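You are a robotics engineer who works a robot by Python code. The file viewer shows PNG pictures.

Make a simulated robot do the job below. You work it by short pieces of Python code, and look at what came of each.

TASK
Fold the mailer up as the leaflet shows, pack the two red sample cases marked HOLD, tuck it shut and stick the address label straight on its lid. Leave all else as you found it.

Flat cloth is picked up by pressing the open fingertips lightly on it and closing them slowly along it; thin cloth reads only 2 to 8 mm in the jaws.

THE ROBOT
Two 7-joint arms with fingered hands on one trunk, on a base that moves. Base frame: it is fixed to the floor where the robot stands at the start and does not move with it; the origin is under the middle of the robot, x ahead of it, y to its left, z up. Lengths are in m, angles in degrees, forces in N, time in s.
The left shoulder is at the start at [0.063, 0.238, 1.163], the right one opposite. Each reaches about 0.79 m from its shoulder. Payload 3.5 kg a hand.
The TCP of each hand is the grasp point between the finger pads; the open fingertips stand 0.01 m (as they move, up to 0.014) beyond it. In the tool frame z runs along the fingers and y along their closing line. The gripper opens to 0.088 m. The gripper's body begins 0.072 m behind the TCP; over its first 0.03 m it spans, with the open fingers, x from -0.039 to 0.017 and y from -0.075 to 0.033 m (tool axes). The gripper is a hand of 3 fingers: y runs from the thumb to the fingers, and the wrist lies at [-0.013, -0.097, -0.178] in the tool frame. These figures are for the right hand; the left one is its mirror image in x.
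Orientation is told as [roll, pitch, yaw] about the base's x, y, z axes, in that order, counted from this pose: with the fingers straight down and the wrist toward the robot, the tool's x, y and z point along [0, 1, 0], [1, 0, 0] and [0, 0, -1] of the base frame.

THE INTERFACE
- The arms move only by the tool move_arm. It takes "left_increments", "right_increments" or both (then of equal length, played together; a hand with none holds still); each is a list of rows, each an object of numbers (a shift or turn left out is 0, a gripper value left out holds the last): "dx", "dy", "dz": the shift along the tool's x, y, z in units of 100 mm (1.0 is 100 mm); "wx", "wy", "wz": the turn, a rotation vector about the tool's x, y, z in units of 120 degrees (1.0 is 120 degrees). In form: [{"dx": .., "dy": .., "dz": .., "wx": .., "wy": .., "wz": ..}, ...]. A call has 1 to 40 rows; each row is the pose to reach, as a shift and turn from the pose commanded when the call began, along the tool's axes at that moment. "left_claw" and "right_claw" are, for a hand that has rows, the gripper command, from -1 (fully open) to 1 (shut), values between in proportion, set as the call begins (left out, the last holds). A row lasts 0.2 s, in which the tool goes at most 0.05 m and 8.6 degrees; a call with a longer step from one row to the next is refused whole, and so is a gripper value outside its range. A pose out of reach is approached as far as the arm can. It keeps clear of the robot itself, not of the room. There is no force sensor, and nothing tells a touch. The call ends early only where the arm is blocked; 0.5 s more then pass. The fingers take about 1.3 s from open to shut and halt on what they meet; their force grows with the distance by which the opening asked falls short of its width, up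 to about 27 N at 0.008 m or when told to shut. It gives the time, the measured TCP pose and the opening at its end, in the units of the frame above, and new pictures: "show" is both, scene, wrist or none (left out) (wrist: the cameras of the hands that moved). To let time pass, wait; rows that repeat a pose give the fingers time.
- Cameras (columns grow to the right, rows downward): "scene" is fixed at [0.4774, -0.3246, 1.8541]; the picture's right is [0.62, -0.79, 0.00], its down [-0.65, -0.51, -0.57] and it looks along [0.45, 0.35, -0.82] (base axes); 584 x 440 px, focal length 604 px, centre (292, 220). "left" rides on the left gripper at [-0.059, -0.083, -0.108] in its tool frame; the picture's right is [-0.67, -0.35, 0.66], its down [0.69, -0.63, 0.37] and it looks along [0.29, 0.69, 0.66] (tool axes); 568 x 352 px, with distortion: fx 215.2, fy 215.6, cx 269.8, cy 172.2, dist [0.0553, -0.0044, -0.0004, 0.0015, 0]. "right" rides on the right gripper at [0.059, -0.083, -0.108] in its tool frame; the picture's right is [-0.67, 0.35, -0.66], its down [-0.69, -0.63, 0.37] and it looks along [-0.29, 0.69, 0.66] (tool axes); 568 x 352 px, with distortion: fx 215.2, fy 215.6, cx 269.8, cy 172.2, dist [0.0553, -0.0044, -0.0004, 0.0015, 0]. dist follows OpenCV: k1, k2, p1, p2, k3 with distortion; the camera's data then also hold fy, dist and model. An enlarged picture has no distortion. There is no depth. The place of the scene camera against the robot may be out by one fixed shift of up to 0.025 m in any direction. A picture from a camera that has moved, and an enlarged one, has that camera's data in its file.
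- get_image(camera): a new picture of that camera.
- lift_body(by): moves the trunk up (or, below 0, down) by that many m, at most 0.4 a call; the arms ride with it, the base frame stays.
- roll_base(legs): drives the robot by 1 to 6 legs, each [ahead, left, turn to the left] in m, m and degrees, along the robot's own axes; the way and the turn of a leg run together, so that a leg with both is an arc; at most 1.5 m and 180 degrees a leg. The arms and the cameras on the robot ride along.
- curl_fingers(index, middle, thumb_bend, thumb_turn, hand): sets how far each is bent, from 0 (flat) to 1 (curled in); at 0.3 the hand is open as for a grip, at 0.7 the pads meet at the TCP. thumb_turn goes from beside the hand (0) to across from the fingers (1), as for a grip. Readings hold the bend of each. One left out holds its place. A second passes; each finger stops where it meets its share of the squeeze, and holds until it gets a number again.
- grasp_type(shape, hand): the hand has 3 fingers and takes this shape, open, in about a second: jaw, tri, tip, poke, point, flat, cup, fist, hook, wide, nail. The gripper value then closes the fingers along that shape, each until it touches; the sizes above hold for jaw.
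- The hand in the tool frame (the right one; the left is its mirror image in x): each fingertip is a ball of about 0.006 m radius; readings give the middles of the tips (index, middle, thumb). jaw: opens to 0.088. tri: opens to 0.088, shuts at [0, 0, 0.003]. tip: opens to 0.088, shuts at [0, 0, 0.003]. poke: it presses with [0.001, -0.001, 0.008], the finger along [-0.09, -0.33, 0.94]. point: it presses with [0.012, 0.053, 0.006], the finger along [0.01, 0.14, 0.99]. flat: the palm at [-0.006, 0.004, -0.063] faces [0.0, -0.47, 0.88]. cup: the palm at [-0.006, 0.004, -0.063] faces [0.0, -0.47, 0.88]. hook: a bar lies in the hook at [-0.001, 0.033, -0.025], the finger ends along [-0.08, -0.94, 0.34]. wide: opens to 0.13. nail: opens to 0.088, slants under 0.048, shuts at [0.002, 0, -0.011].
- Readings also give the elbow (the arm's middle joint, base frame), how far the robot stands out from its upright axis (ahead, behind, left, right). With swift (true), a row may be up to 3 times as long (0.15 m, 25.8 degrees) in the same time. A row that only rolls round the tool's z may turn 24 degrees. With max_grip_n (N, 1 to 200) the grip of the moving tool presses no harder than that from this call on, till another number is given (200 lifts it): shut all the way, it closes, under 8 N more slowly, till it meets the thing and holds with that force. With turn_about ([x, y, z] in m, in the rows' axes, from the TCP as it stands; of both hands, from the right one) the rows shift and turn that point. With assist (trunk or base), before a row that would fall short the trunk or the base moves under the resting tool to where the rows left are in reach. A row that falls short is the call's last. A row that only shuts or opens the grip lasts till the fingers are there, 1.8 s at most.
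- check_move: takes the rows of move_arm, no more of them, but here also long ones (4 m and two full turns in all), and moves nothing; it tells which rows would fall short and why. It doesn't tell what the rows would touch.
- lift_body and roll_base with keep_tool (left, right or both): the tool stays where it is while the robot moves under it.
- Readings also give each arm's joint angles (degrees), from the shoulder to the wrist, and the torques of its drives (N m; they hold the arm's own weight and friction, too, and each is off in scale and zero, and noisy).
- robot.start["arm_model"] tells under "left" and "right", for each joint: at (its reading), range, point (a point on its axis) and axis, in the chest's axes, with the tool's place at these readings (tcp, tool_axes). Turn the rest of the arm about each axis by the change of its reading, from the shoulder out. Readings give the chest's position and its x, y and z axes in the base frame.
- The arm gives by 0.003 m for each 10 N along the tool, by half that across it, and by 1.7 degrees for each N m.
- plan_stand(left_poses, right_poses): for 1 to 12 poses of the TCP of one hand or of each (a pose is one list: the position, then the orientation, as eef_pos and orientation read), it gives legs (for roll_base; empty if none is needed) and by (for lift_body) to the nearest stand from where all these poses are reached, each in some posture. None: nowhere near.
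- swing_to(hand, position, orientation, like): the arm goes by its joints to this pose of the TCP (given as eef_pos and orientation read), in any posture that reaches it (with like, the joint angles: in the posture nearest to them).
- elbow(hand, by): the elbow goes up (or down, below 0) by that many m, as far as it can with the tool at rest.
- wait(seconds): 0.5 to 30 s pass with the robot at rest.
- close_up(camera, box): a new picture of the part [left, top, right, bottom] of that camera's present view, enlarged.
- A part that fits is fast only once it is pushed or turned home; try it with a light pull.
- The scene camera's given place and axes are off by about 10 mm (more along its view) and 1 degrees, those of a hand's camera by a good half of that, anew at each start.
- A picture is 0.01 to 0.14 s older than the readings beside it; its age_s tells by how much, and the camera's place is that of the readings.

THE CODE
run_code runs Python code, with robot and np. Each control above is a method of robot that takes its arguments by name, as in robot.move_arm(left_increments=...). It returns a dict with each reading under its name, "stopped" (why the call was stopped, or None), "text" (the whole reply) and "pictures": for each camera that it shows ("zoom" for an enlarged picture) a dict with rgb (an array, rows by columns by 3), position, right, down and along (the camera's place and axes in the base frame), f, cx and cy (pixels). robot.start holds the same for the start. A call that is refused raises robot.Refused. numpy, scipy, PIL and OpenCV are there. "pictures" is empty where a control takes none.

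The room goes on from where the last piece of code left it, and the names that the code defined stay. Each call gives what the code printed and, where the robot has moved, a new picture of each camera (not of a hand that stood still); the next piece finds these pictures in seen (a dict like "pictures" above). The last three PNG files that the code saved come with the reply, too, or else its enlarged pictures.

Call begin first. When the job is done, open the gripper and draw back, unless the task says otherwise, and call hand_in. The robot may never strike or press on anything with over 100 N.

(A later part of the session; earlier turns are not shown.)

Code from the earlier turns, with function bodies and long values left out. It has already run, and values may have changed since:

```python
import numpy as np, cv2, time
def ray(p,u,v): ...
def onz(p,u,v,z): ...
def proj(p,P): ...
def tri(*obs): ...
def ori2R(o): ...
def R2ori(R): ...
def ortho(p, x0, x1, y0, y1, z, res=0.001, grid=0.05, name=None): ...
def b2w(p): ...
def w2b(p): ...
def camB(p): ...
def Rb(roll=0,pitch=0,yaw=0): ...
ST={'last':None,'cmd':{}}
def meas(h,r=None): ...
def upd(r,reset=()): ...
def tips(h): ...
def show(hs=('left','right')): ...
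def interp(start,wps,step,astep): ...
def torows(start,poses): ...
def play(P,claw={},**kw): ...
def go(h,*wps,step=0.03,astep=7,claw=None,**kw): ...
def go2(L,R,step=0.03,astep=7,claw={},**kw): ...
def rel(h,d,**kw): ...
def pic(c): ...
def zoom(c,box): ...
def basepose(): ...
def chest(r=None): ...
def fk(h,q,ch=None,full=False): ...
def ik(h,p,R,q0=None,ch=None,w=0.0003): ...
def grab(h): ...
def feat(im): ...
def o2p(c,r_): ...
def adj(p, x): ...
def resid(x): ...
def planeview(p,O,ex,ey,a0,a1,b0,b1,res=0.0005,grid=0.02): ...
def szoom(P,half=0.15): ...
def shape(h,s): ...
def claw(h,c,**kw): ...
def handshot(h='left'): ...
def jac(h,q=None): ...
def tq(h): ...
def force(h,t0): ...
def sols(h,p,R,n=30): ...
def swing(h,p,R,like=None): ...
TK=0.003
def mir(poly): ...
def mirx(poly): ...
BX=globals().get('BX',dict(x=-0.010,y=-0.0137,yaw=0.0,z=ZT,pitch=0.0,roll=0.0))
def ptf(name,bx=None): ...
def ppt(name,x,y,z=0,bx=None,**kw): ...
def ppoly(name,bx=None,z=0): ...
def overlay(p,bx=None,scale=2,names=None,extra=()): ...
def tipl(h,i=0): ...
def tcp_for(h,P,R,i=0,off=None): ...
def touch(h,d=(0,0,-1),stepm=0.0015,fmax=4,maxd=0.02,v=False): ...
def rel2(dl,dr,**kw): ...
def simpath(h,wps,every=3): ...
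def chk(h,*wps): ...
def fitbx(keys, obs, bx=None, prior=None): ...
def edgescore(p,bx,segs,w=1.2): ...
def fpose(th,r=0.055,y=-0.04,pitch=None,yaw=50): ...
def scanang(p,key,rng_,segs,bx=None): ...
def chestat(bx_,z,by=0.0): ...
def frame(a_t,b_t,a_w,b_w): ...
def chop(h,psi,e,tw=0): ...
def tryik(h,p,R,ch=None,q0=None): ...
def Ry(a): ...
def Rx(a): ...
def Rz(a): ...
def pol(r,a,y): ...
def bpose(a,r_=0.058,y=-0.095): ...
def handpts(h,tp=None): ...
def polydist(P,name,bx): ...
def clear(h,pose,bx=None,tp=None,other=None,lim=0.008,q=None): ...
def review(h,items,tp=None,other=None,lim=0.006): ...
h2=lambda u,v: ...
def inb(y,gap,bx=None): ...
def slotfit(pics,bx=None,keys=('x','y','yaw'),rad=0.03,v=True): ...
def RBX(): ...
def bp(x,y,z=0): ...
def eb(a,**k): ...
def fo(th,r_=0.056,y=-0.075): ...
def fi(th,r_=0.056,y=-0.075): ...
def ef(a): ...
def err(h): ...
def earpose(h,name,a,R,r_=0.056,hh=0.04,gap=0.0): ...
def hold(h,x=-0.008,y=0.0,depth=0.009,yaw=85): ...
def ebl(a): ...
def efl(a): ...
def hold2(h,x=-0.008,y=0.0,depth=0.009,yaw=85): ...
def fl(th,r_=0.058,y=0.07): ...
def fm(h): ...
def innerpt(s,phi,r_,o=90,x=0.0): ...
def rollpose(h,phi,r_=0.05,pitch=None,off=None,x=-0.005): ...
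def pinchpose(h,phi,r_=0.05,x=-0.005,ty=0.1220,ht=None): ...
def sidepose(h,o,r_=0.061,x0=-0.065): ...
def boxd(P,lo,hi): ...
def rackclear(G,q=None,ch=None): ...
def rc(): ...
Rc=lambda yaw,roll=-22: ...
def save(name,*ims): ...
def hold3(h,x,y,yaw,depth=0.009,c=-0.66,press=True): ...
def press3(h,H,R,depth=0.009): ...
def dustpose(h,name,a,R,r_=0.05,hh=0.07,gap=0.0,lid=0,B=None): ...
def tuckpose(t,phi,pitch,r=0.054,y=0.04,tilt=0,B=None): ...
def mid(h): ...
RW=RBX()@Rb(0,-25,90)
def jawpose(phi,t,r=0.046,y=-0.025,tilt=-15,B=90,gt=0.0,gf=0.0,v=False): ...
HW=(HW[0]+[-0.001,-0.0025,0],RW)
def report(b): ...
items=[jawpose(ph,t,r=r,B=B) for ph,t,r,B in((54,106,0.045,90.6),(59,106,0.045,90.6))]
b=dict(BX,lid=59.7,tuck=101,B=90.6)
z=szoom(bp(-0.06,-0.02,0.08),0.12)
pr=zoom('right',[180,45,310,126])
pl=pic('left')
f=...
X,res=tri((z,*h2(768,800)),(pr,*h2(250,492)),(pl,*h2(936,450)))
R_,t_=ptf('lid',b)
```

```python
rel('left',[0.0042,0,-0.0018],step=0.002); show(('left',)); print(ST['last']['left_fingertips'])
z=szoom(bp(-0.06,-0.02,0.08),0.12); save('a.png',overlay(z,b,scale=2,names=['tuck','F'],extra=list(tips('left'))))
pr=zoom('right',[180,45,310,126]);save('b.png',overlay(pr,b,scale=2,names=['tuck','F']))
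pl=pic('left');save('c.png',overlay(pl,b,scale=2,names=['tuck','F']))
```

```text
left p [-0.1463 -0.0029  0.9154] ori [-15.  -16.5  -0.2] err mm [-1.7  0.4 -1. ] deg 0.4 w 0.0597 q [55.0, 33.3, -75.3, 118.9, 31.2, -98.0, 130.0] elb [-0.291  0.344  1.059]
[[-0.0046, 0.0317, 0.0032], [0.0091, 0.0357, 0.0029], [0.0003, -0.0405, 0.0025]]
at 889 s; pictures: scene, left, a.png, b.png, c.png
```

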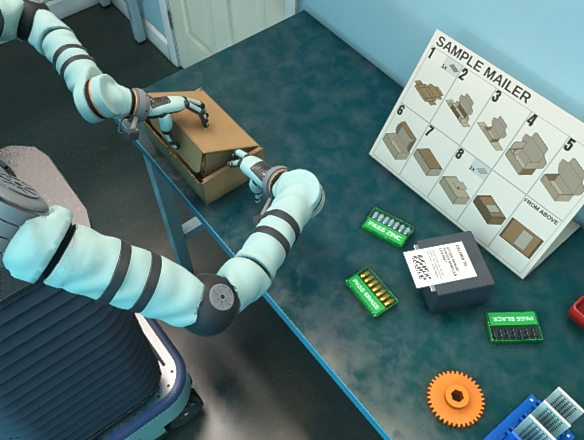

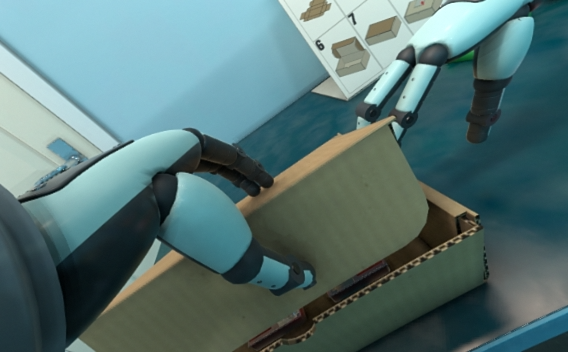

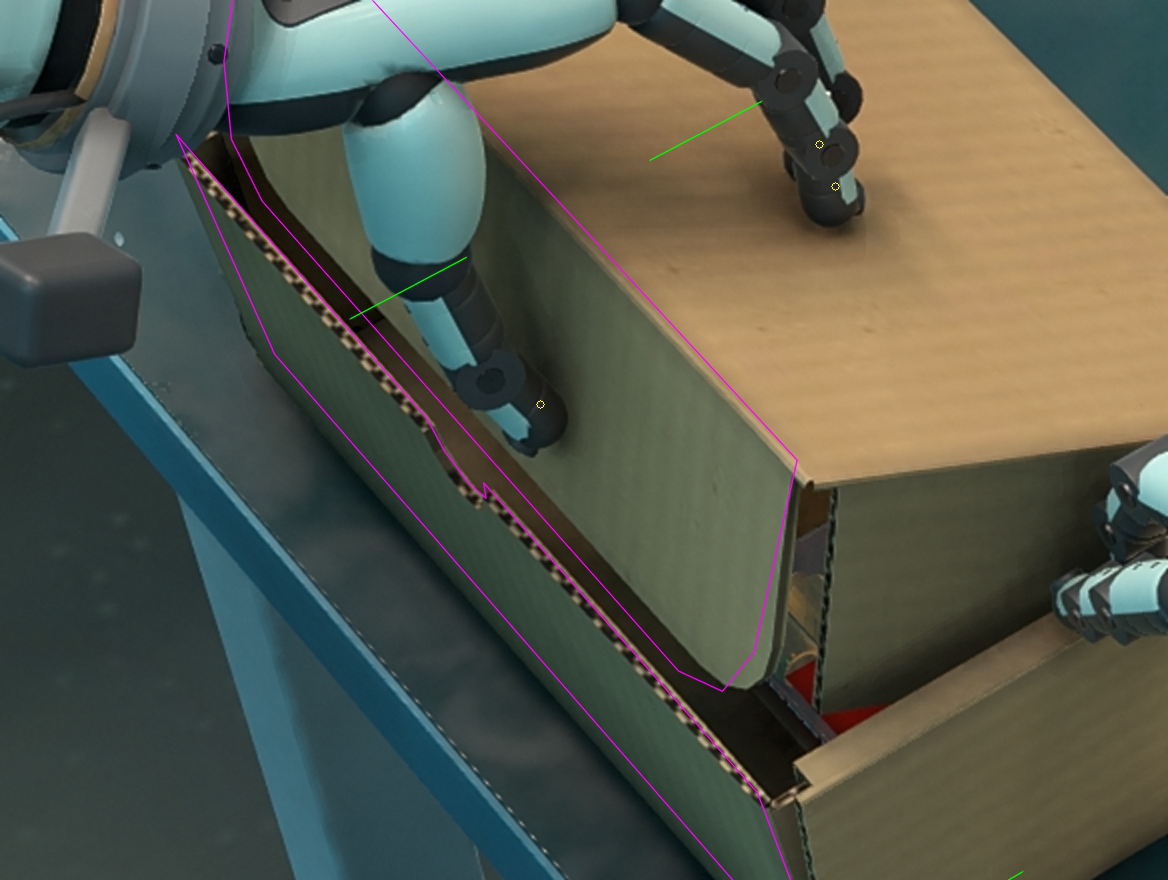

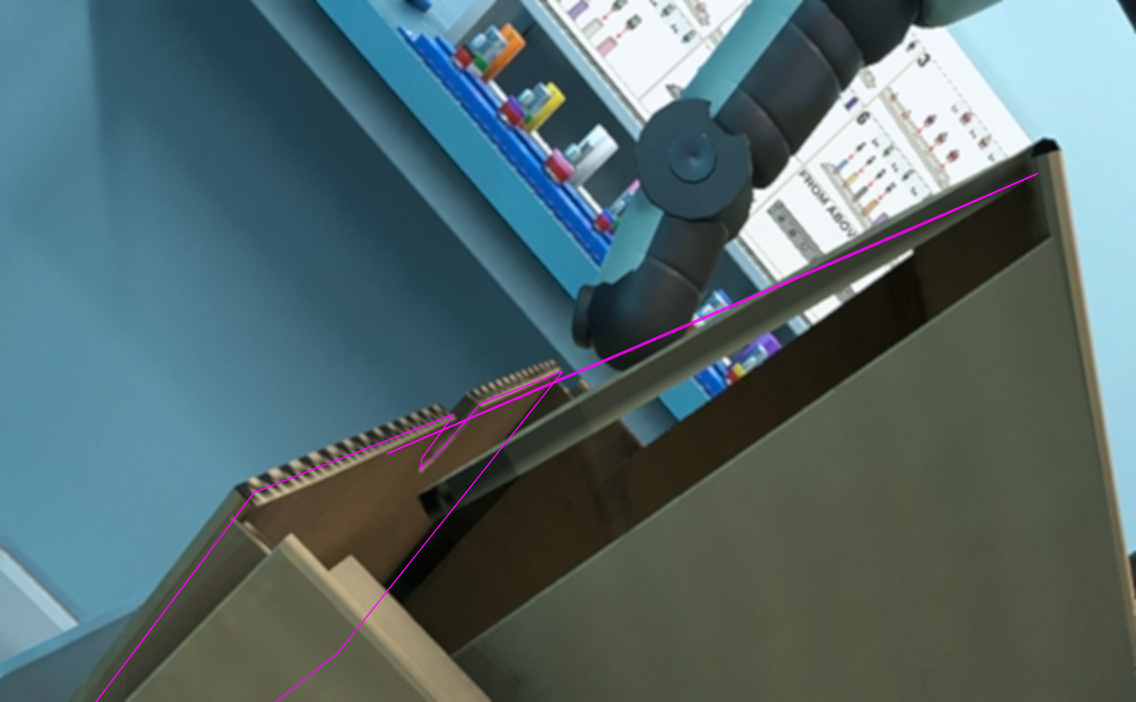

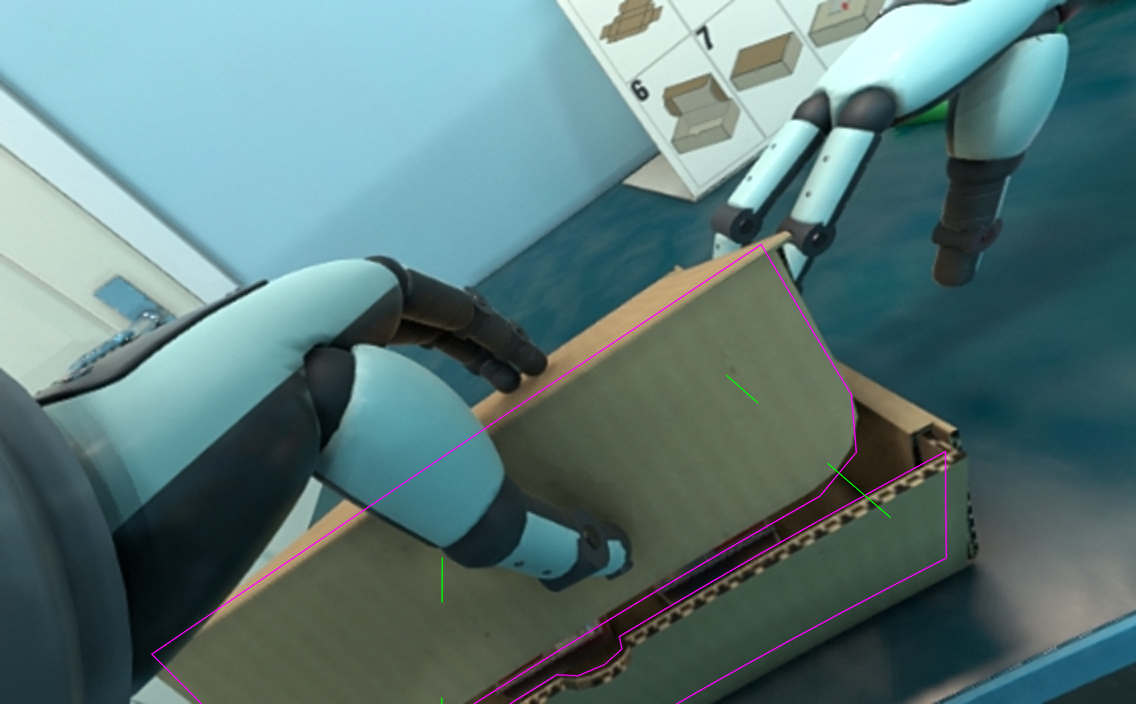

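```python
H0=ppt('B',0.147,0,-TK/2,B=91)
def about(pose,ang,C):
    p,R=pose; Q=Ry(-ang); return (C+Q@(p-C),Q@R)
P0=ST['cmd']['left']
w1=about(P0,3,H0); w2=about(P0,6.5,H0)
go('left',(w1[0]+[-0.001,0,0],w1[1]),(w2[0]+[-0.002,0,0],w2[1]),step=0.003); show(('left',)); print((tips('left')-bp(0,0,0)).round(4))
z=szoom(bp(-0.06,-0.02,0.08),0.12); save('a.png',overlay(z,b,scale=2,names=['F'],extra=list(tips('left'))))
pr=zoom('right',[180,45,310,126]);save('b.png',overlay(pr,b,scale=2,names=['F']))
```

```text
left p [-0.1516 -0.002   0.9043] ori [-14.8 -23.   -0.1] err mm [-0.8  1.2 -0.2] deg 0.4 w 0.0598 q [51.9, 32.2, -79.0, 118.6, 20.0, -99.1, 132.5] elb [-0.307  0.343  1.043]
[[-0.0019 -0.0294  0.1144]
 [-0.0007 -0.0154  0.1122]
 [-0.0696 -0.0236  0.0854]]
at 891 s; pictures: scene, left, a.png, b.png
```

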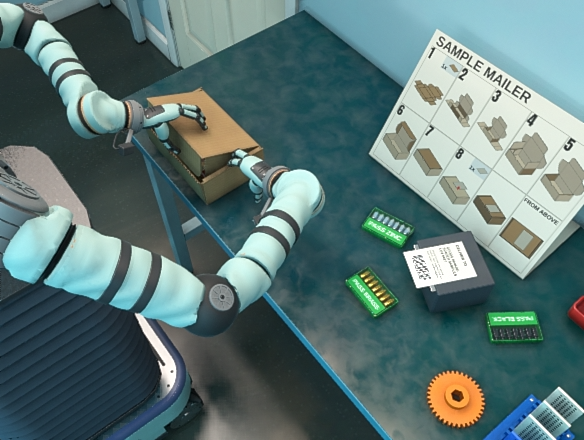

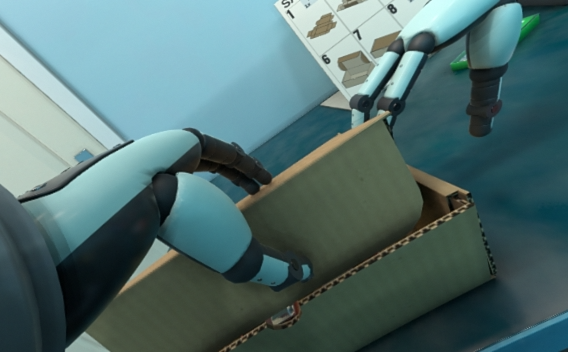

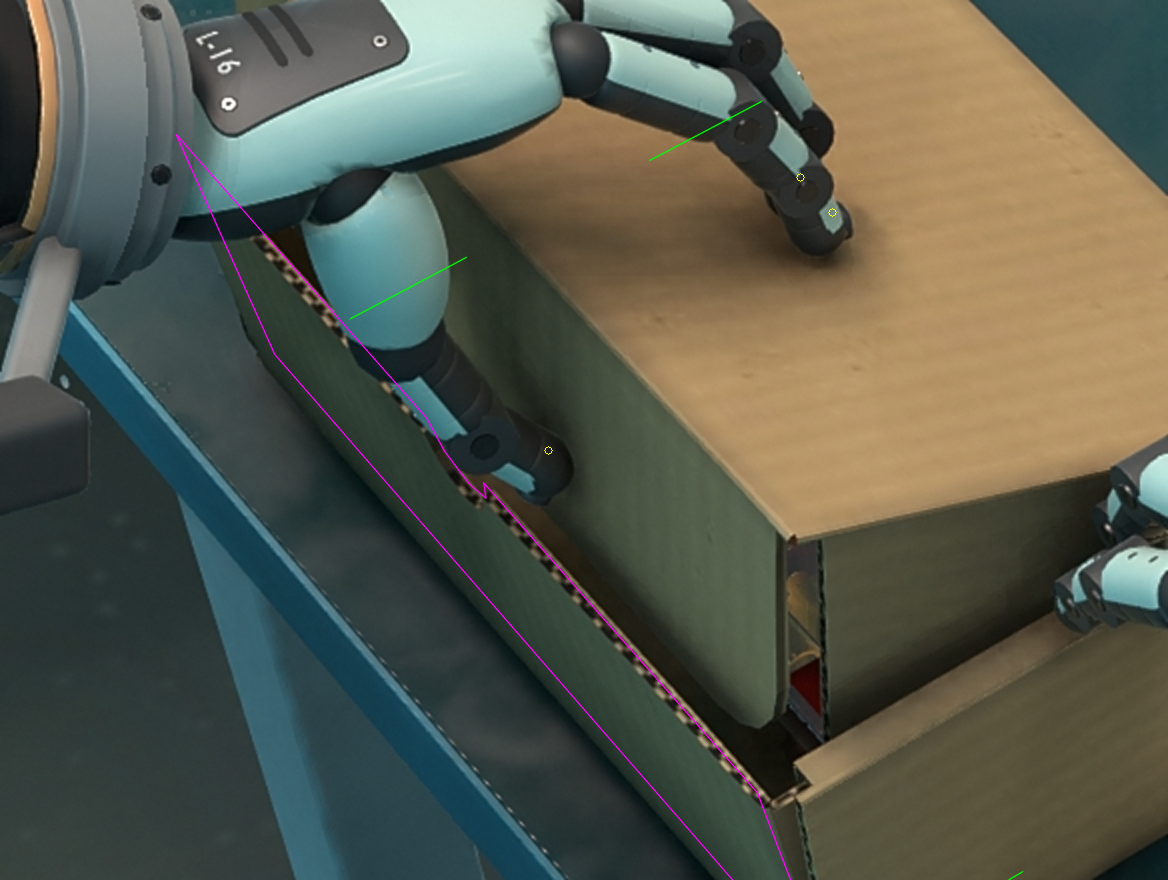

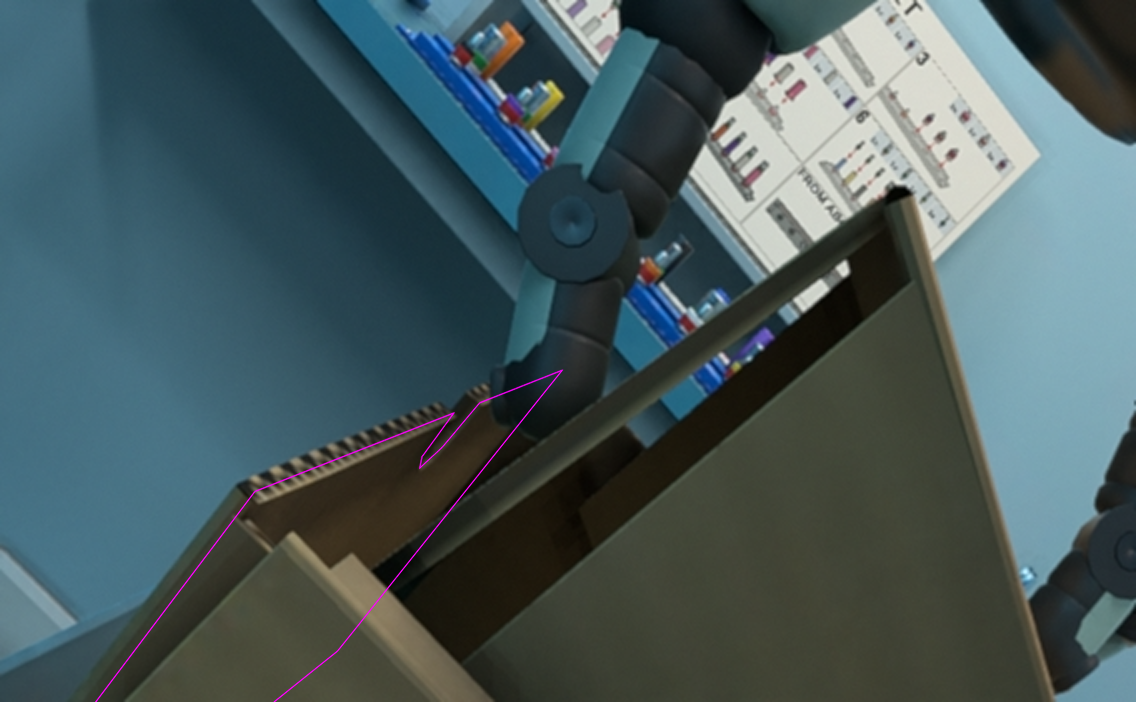

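```python
PF=tips('left')[:2].mean(0); P0=ST['cmd']['left']
w=about(P0,-14,PF)
go('left',(w[0]+[-0.014,0,0],w[1]),step=0.003,astep=3); show(('left',)); print((tips('left')-bp(0,0,0)).round(4))
z=szoom(bp(-0.03,0,0.08),0.17); save('a.png',overlay(z,b,scale=2,names=['F'],extra=list(tips('left'))))
pr=zoom('right',[180,45,310,126]);save('b.png',overlay(pr,b,scale=2,names=['F']))
```

```text
left p [-0.1666 -0.0029  0.9122] ori [-15.   -9.4  -0.1] err mm [-0.3  0.3 -1. ] deg 0.1 w 0.0596 q [53.8, 33.1, -72.4, 121.1, 40.2, -101.2, 129.4] elb [-0.293  0.342  1.055]
[[-0.0151 -0.0303  0.1139]
 [-0.018  -0.0164  0.1107]
 [-0.0873 -0.0246  0.1012]]
at 892 s; pictures: scene, left, a.png, b.png
```

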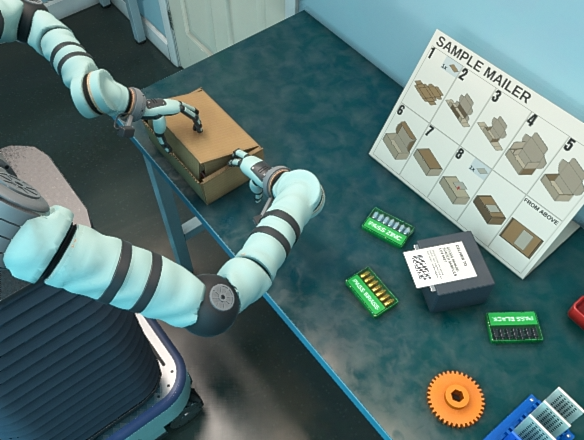

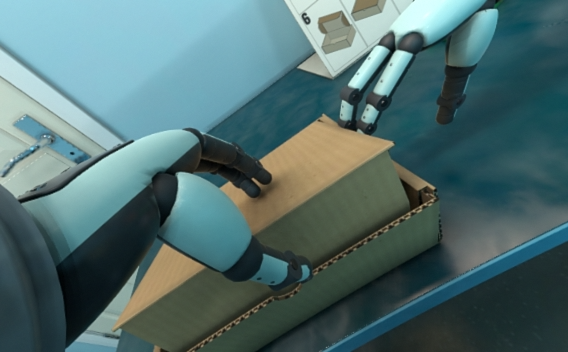

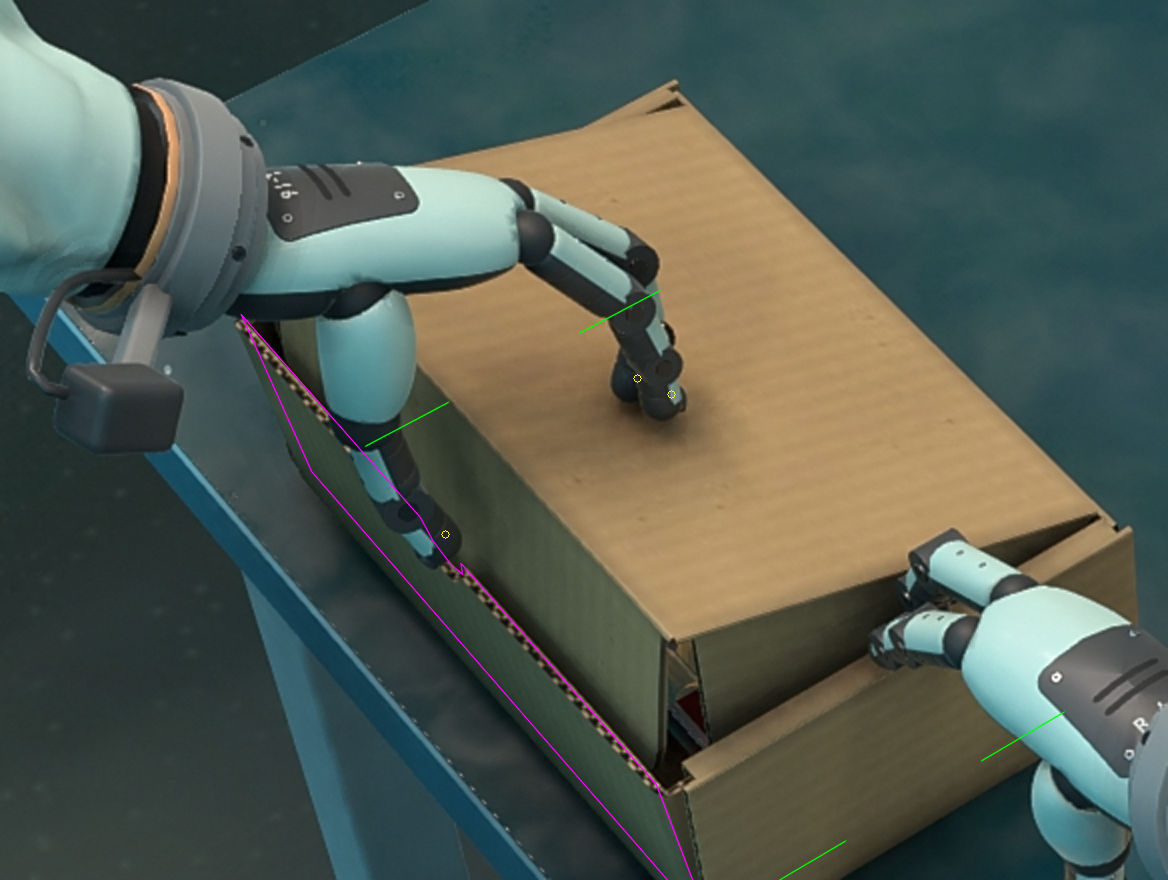

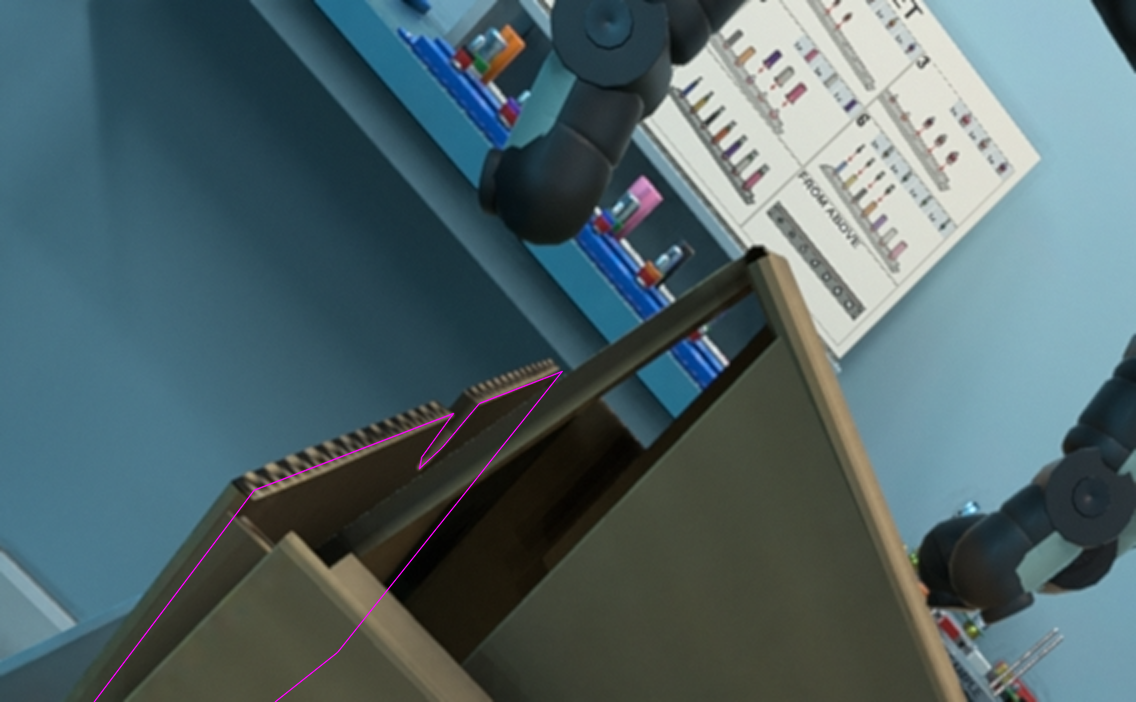

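```python
RC=Ry(-6)@Rx(-8)@Rb(); FM=np.array([0.002,0.035,0.003])
def fpose(x,h,y=-0.02): return (bp(x,y,h)-RC@FM,RC)
tl0=tq('left')
for x,h in((-0.028,0.100),(-0.036,0.090),(-0.040,0.083),(-0.041,0.079)):
    go('left',fpose(x,h),step=0.004,astep=3); print(h,(tips('left')-bp(0,0,0)).round(4).tolist(),'err %.1f'%err('left'),force('left',tl0).round(1))
    if err('left')>5: break
z=szoom(bp(-0.0,0,0.06),0.17); save('a.png',cv2.resize(z['rgb'],None,fx=2,fy=2,interpolation=cv2.INTER_CUBIC))
pr=zoom('right',[150,60,330,172]);save('b.png',overlay(pr,b,scale=2,names=['F']))
```

```text
0.1 [[-0.0258, -0.0278, 0.0997], [-0.0276, -0.0126, 0.0983], [-0.0987, -0.0222, 0.0922]] err 0.9 [-2.4  0.6 -3.3]
0.09 [[-0.0354, -0.0279, 0.0896], [-0.0355, -0.0137, 0.0877], [-0.1083, -0.0224, 0.0821]] err 1.4 [-3.3  2.7  0.1]
0.083 [[-0.0388, -0.0283, 0.0808], [-0.0398, -0.0132, 0.079], [-0.1117, -0.0226, 0.0733]] err 2.6 [-0.9  1.3 -2. ]
0.079 [[-0.0404, -0.0277, 0.078], [-0.042, -0.0134, 0.0764], [-0.1133, -0.0222, 0.0701]] err 1.8 [-2.5  2.3  1.9]
at 897 s; pictures: scene, left, a.png, b.png
```

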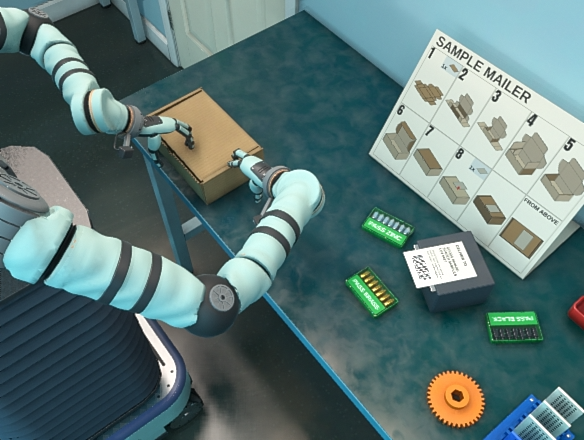

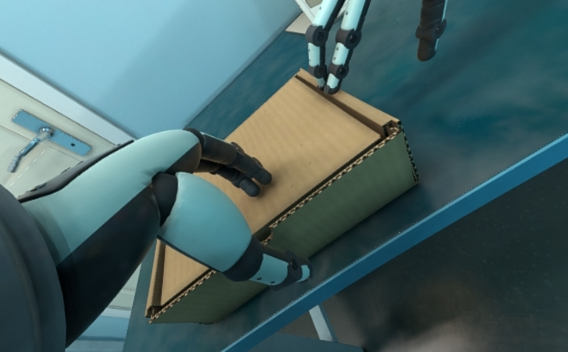

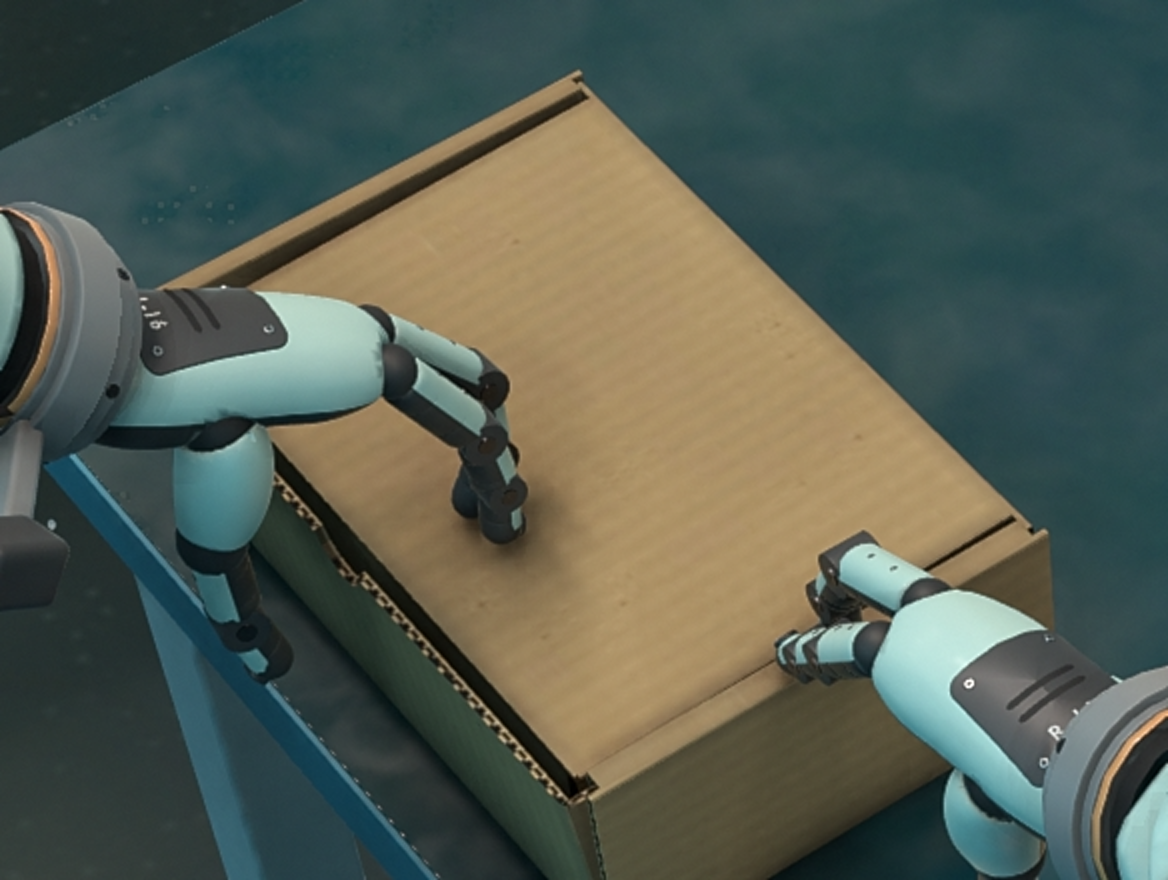

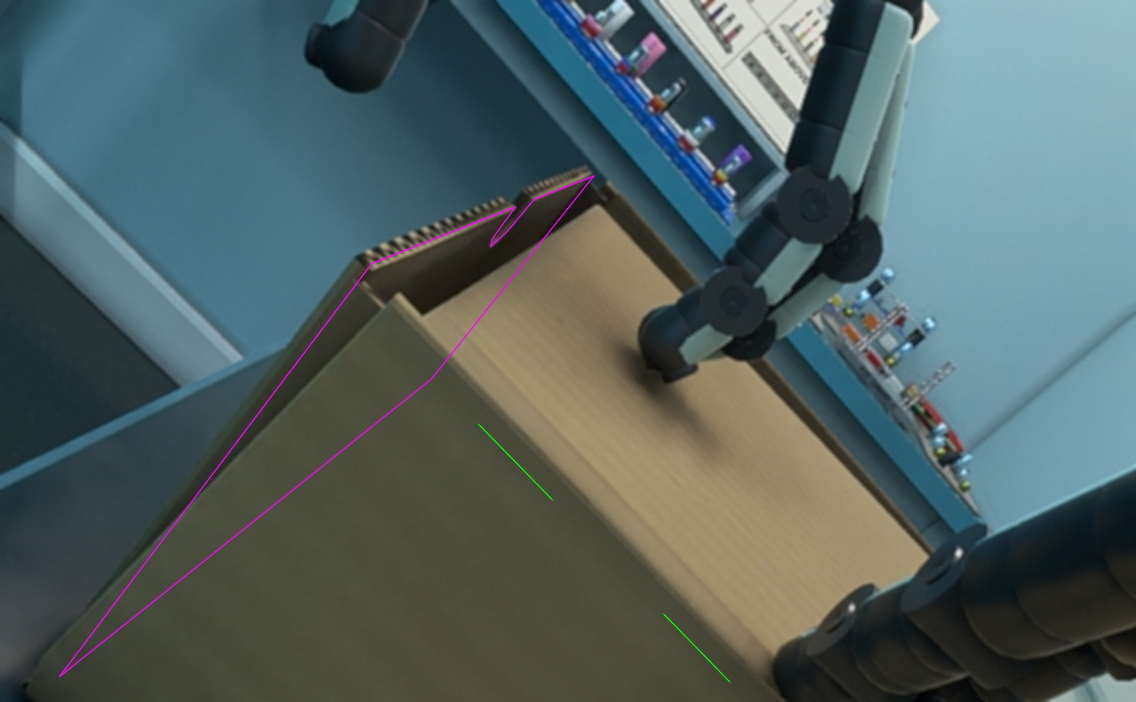

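```python
for x,h in((-0.041,0.076),(-0.041,0.074)):
    go('left',fpose(x,h),step=0.002); print(h,(tips('left')-bp(0,0,0)).round(4).tolist(),'err %.1f'%err('left'),force('left',tl0).round(1))
pr0=zoom('right',[150,60,330,172])
go('left',fpose(-0.040,0.092),step=0.003)
upd(robot.wait(seconds=1.5))
z=szoom(bp(-0.0,0,0.06),0.17); save('a.png',cv2.resize(z['rgb'],None,fx=2,fy=2,interpolation=cv2.INTER_CUBIC))
pr=zoom('right',[150,60,330,172]);save('b.png',pr0['rgb'],pr['rgb'])
```

```text
0.076 [[-0.0403, -0.0272, 0.0778], [-0.0414, -0.013, 0.0767], [-0.1131, -0.0218, 0.0694]] err 1.5 [-1.3  2.7  6.7]
0.074 [[-0.0399, -0.0274, 0.0785], [-0.041, -0.0132, 0.0774], [-0.1126, -0.022, 0.0697]] err 3.7 [-2.5  4.6 11.1]
at 902 s; pictures: scene, right, left, a.png, b.png
```

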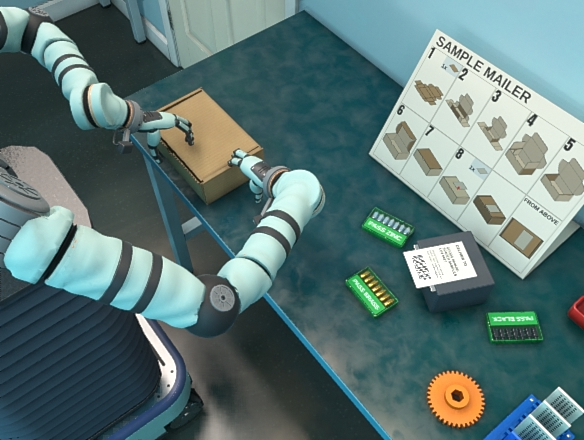

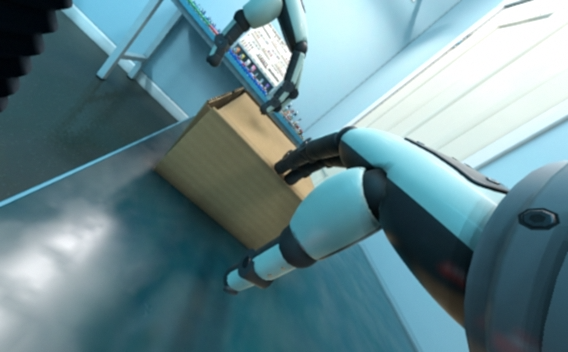

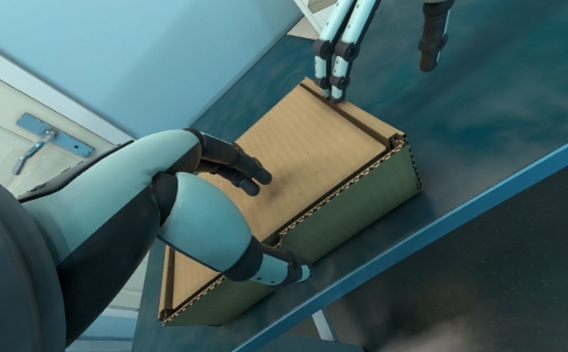

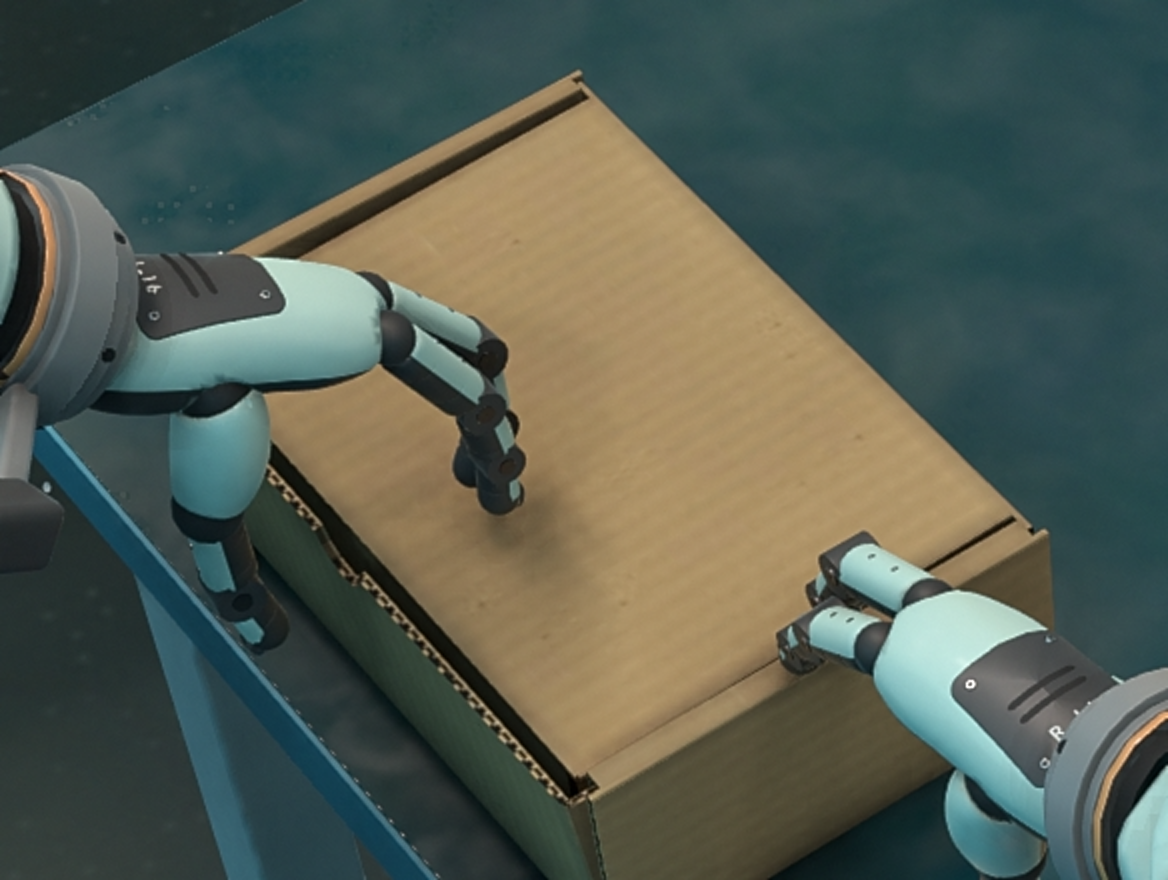

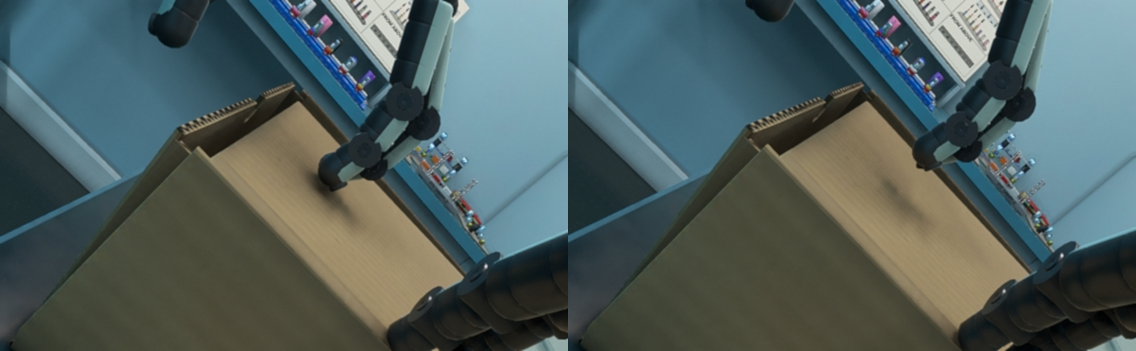

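```python
BX.update(B=91,lid=90.5,tuck=90,F=84)
RT=Ry(-27)@Rx(-12)@Rb(); TT=np.array(ST['last']['left_fingertips'])[2]
def tpose(x,h=0.057,y=-0.045): return (bp(x,y,h)-RT@TT,RT)
wps=[tpose(-0.105,0.07,-0.035),tpose(-0.095),tpose(-0.088)]
review('left',[(w,) for w in wps+[tpose(-0.076)]],lim=0.008)
go('left',*wps,step=0.01); tl0=tq('left')
for x in(-0.083,-0.079,-0.075):
    go('left',tpose(x),step=0.002); print(x,(tips('left')[2]-bp(0,0,0)).round(4).tolist(),'err %.1f'%err('left'),force('left',tl0).round(1))
pr0=zoom('right',[150,60,330,172])
go('left',tpose(-0.098),step=0.004)
pr1=zoom('right',[150,60,330,172]);save('b.png',pr['rgb'],pr0['rgb'],pr1['rgb'])
z=szoom(bp(-0.0,0,0.06),0.17); save('a.png',cv2.resize(z['rgb'],None,fx=2,fy=2,interpolation=cv2.INTER_CUBIC))
```

```text
[52, 27, -87, 119, 18, -112, 141]  {}
 [53, 25, -88, 114, 17, -109, 142]  {'thumbtip>F': 8}
 [54, 26, -88, 114, 17, -108, 142]  {'thumbtip>F': 1}
 [55, 26, -88, 112, 18, -105, 141]  {'thumb>F': 0, 'thumbtip>F': -6, 'thumbtip>lid': 4, 'thumbtip>tuck': -2}
-0.083 [-0.0827, -0.0455, 0.0564] err 1.0 [-1.5  0.5 -1.1]
-0.079 [-0.082, -0.0467, 0.0546] err 3.2 [-2.5 -0.4 -0.1]
-0.075 [-0.0778, -0.0454, 0.0567] err 1.2 [-4.8  2.4  0.7]
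at 908 s; pictures: scene, left, b.png, a.png
```

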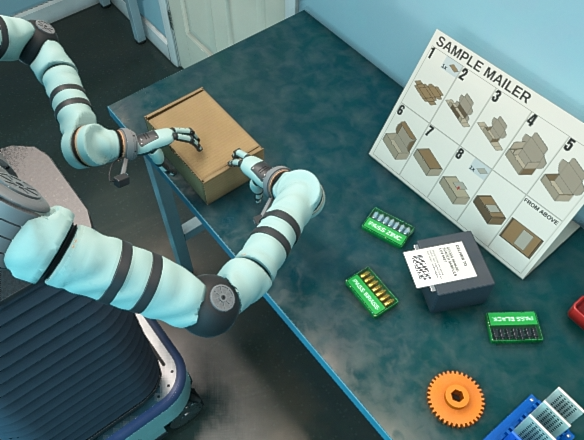

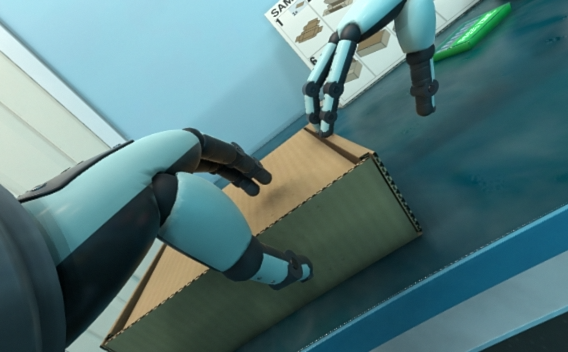

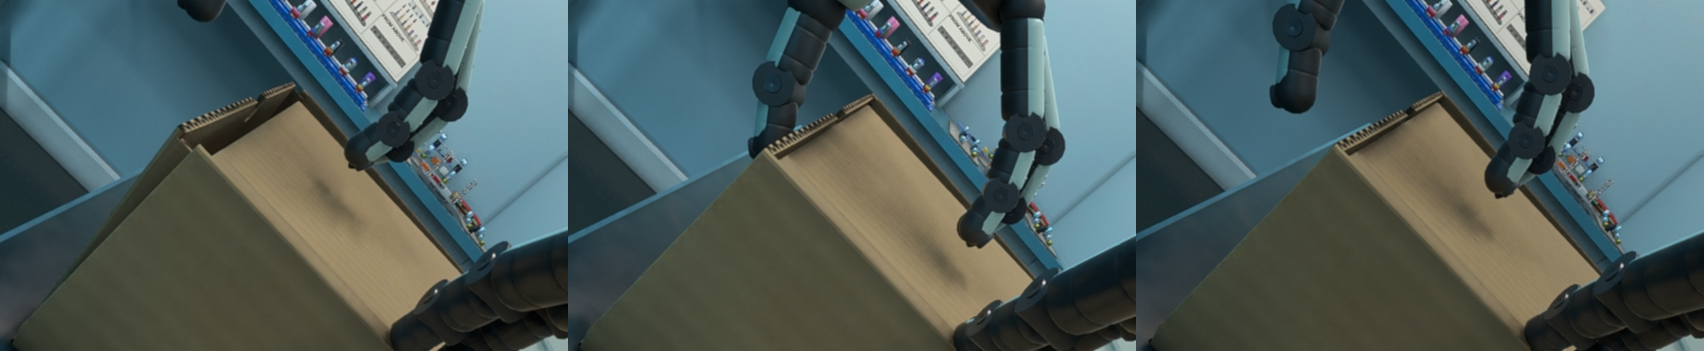

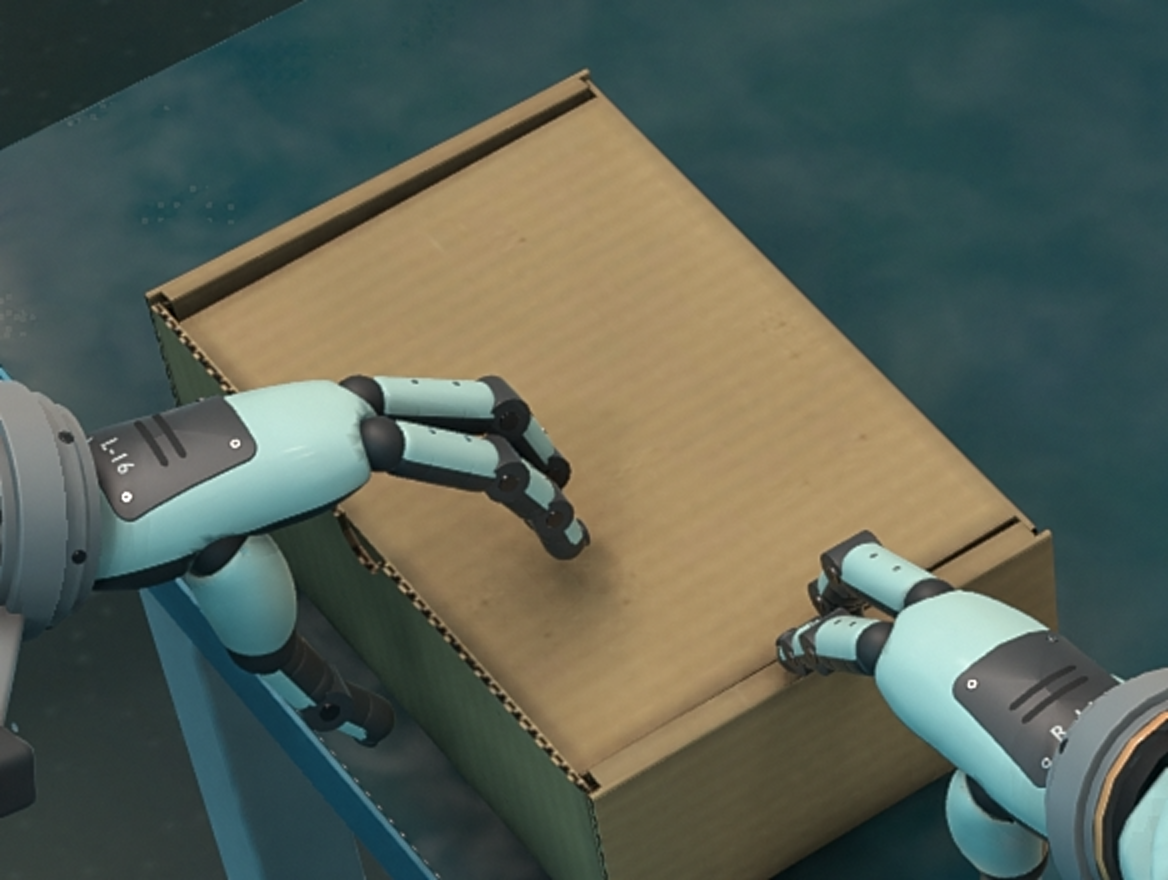

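```python
go('right',(HW[0]+[0,0,0.004],RW),step=0.003)
go('left',(ST['cmd']['left'][0]+[-0.005,0.02,0.06],None),(np.array([-0.16,0.16,1.0]),Rb(0,-10,-45)))
pr2=zoom('right',[150,60,330,172])
go('right',(HW[0]+[0,-0.03,0.05],RW),(np.array([-0.12,-0.27,0.99]),Rb(0,-10,60)))
upd(robot.wait(seconds=3))
z=szoom(bp(-0.0,0,0.06),0.17); save('a.png',cv2.resize(z['rgb'],None,fx=2,fy=2,interpolation=cv2.INTER_CUBIC))
save('b.png',pr1['rgb'],pr2['rgb'])
```

```text
at 918 s; pictures: scene, right, left, a.png, b.png
```

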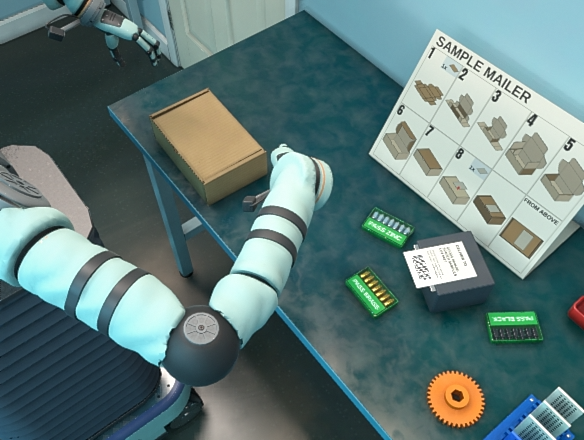

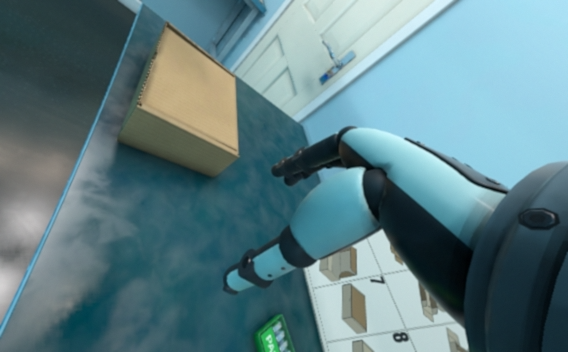

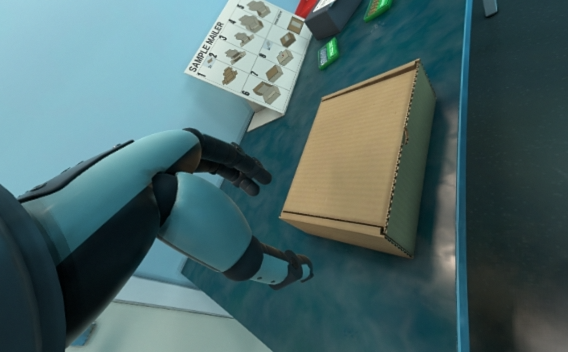

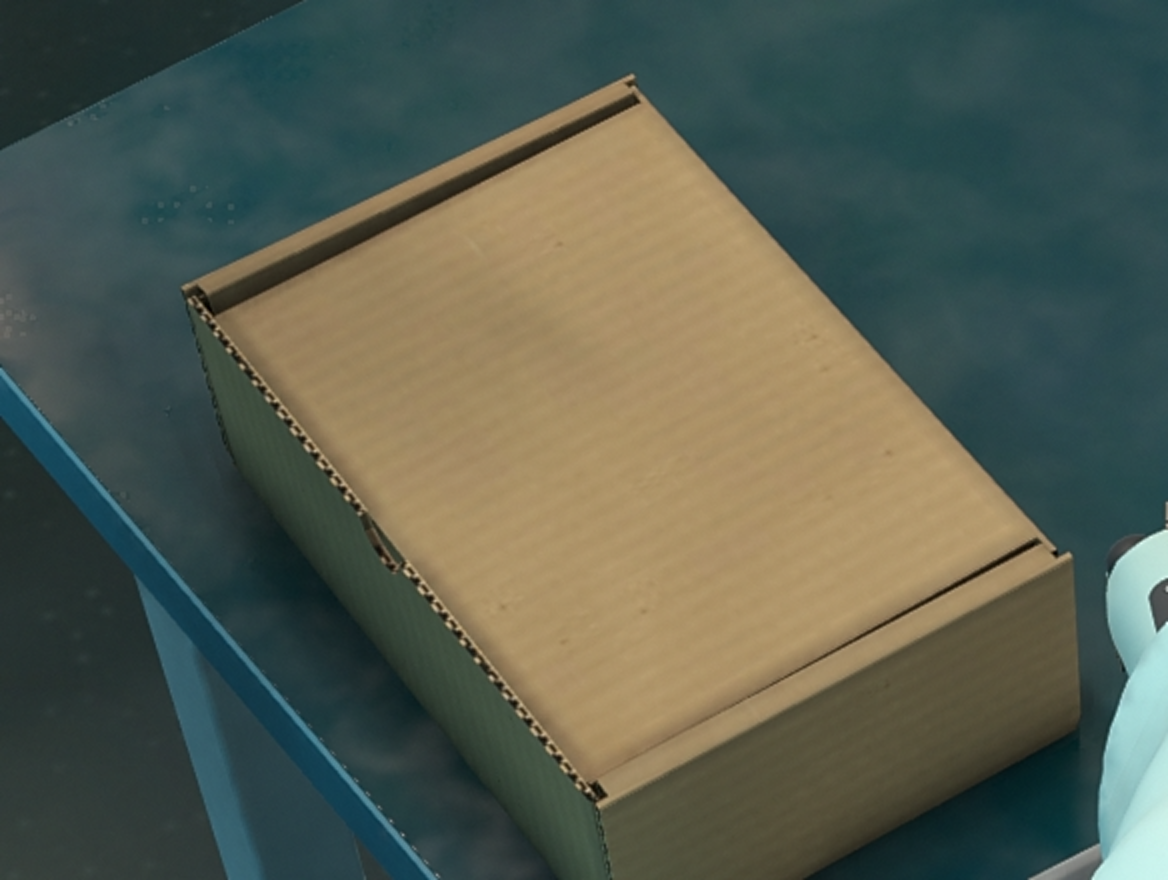

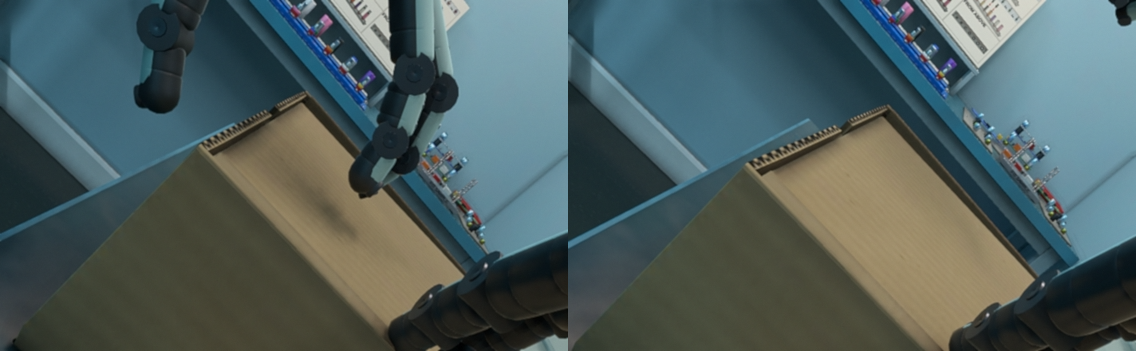

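```python
pl=pic('left'); pr=pic('right')
BX.update(F=90,B=91,lid=90.5,tuck=90)
f=fitbx(['x','y','yaw'],[(z,'oL',(-0.076,0.188,-0.003),h2(182,289)),(z,'oL',(0.076,0.188,-0.003),h2(632,75)),(z,'oR',(0.076,-0.188,-0.003),h2(1072,556)),(z,'oR',(-0.076,-0.188,-0.003),h2(600,806))])
BX.update(f)
save('a.png',overlay(pl,scale=2,names=['lid','oL','oR','F']))
zd=szoom([0.08,-0.50,0.86],0.1); save('b.png',cv2.resize(zd['rgb'],None,fx=2,fy=2,interpolation=cv2.INTER_CUBIC))
```

```text
{'x': -0.1084, 'y': 0.0127, 'yaw': -2.3919} res [-1.4 -1.1  0.2 -1.1  1.6 -0.1 -0.4  1.7]
at 918 s; pictures: a.png, b.png
```

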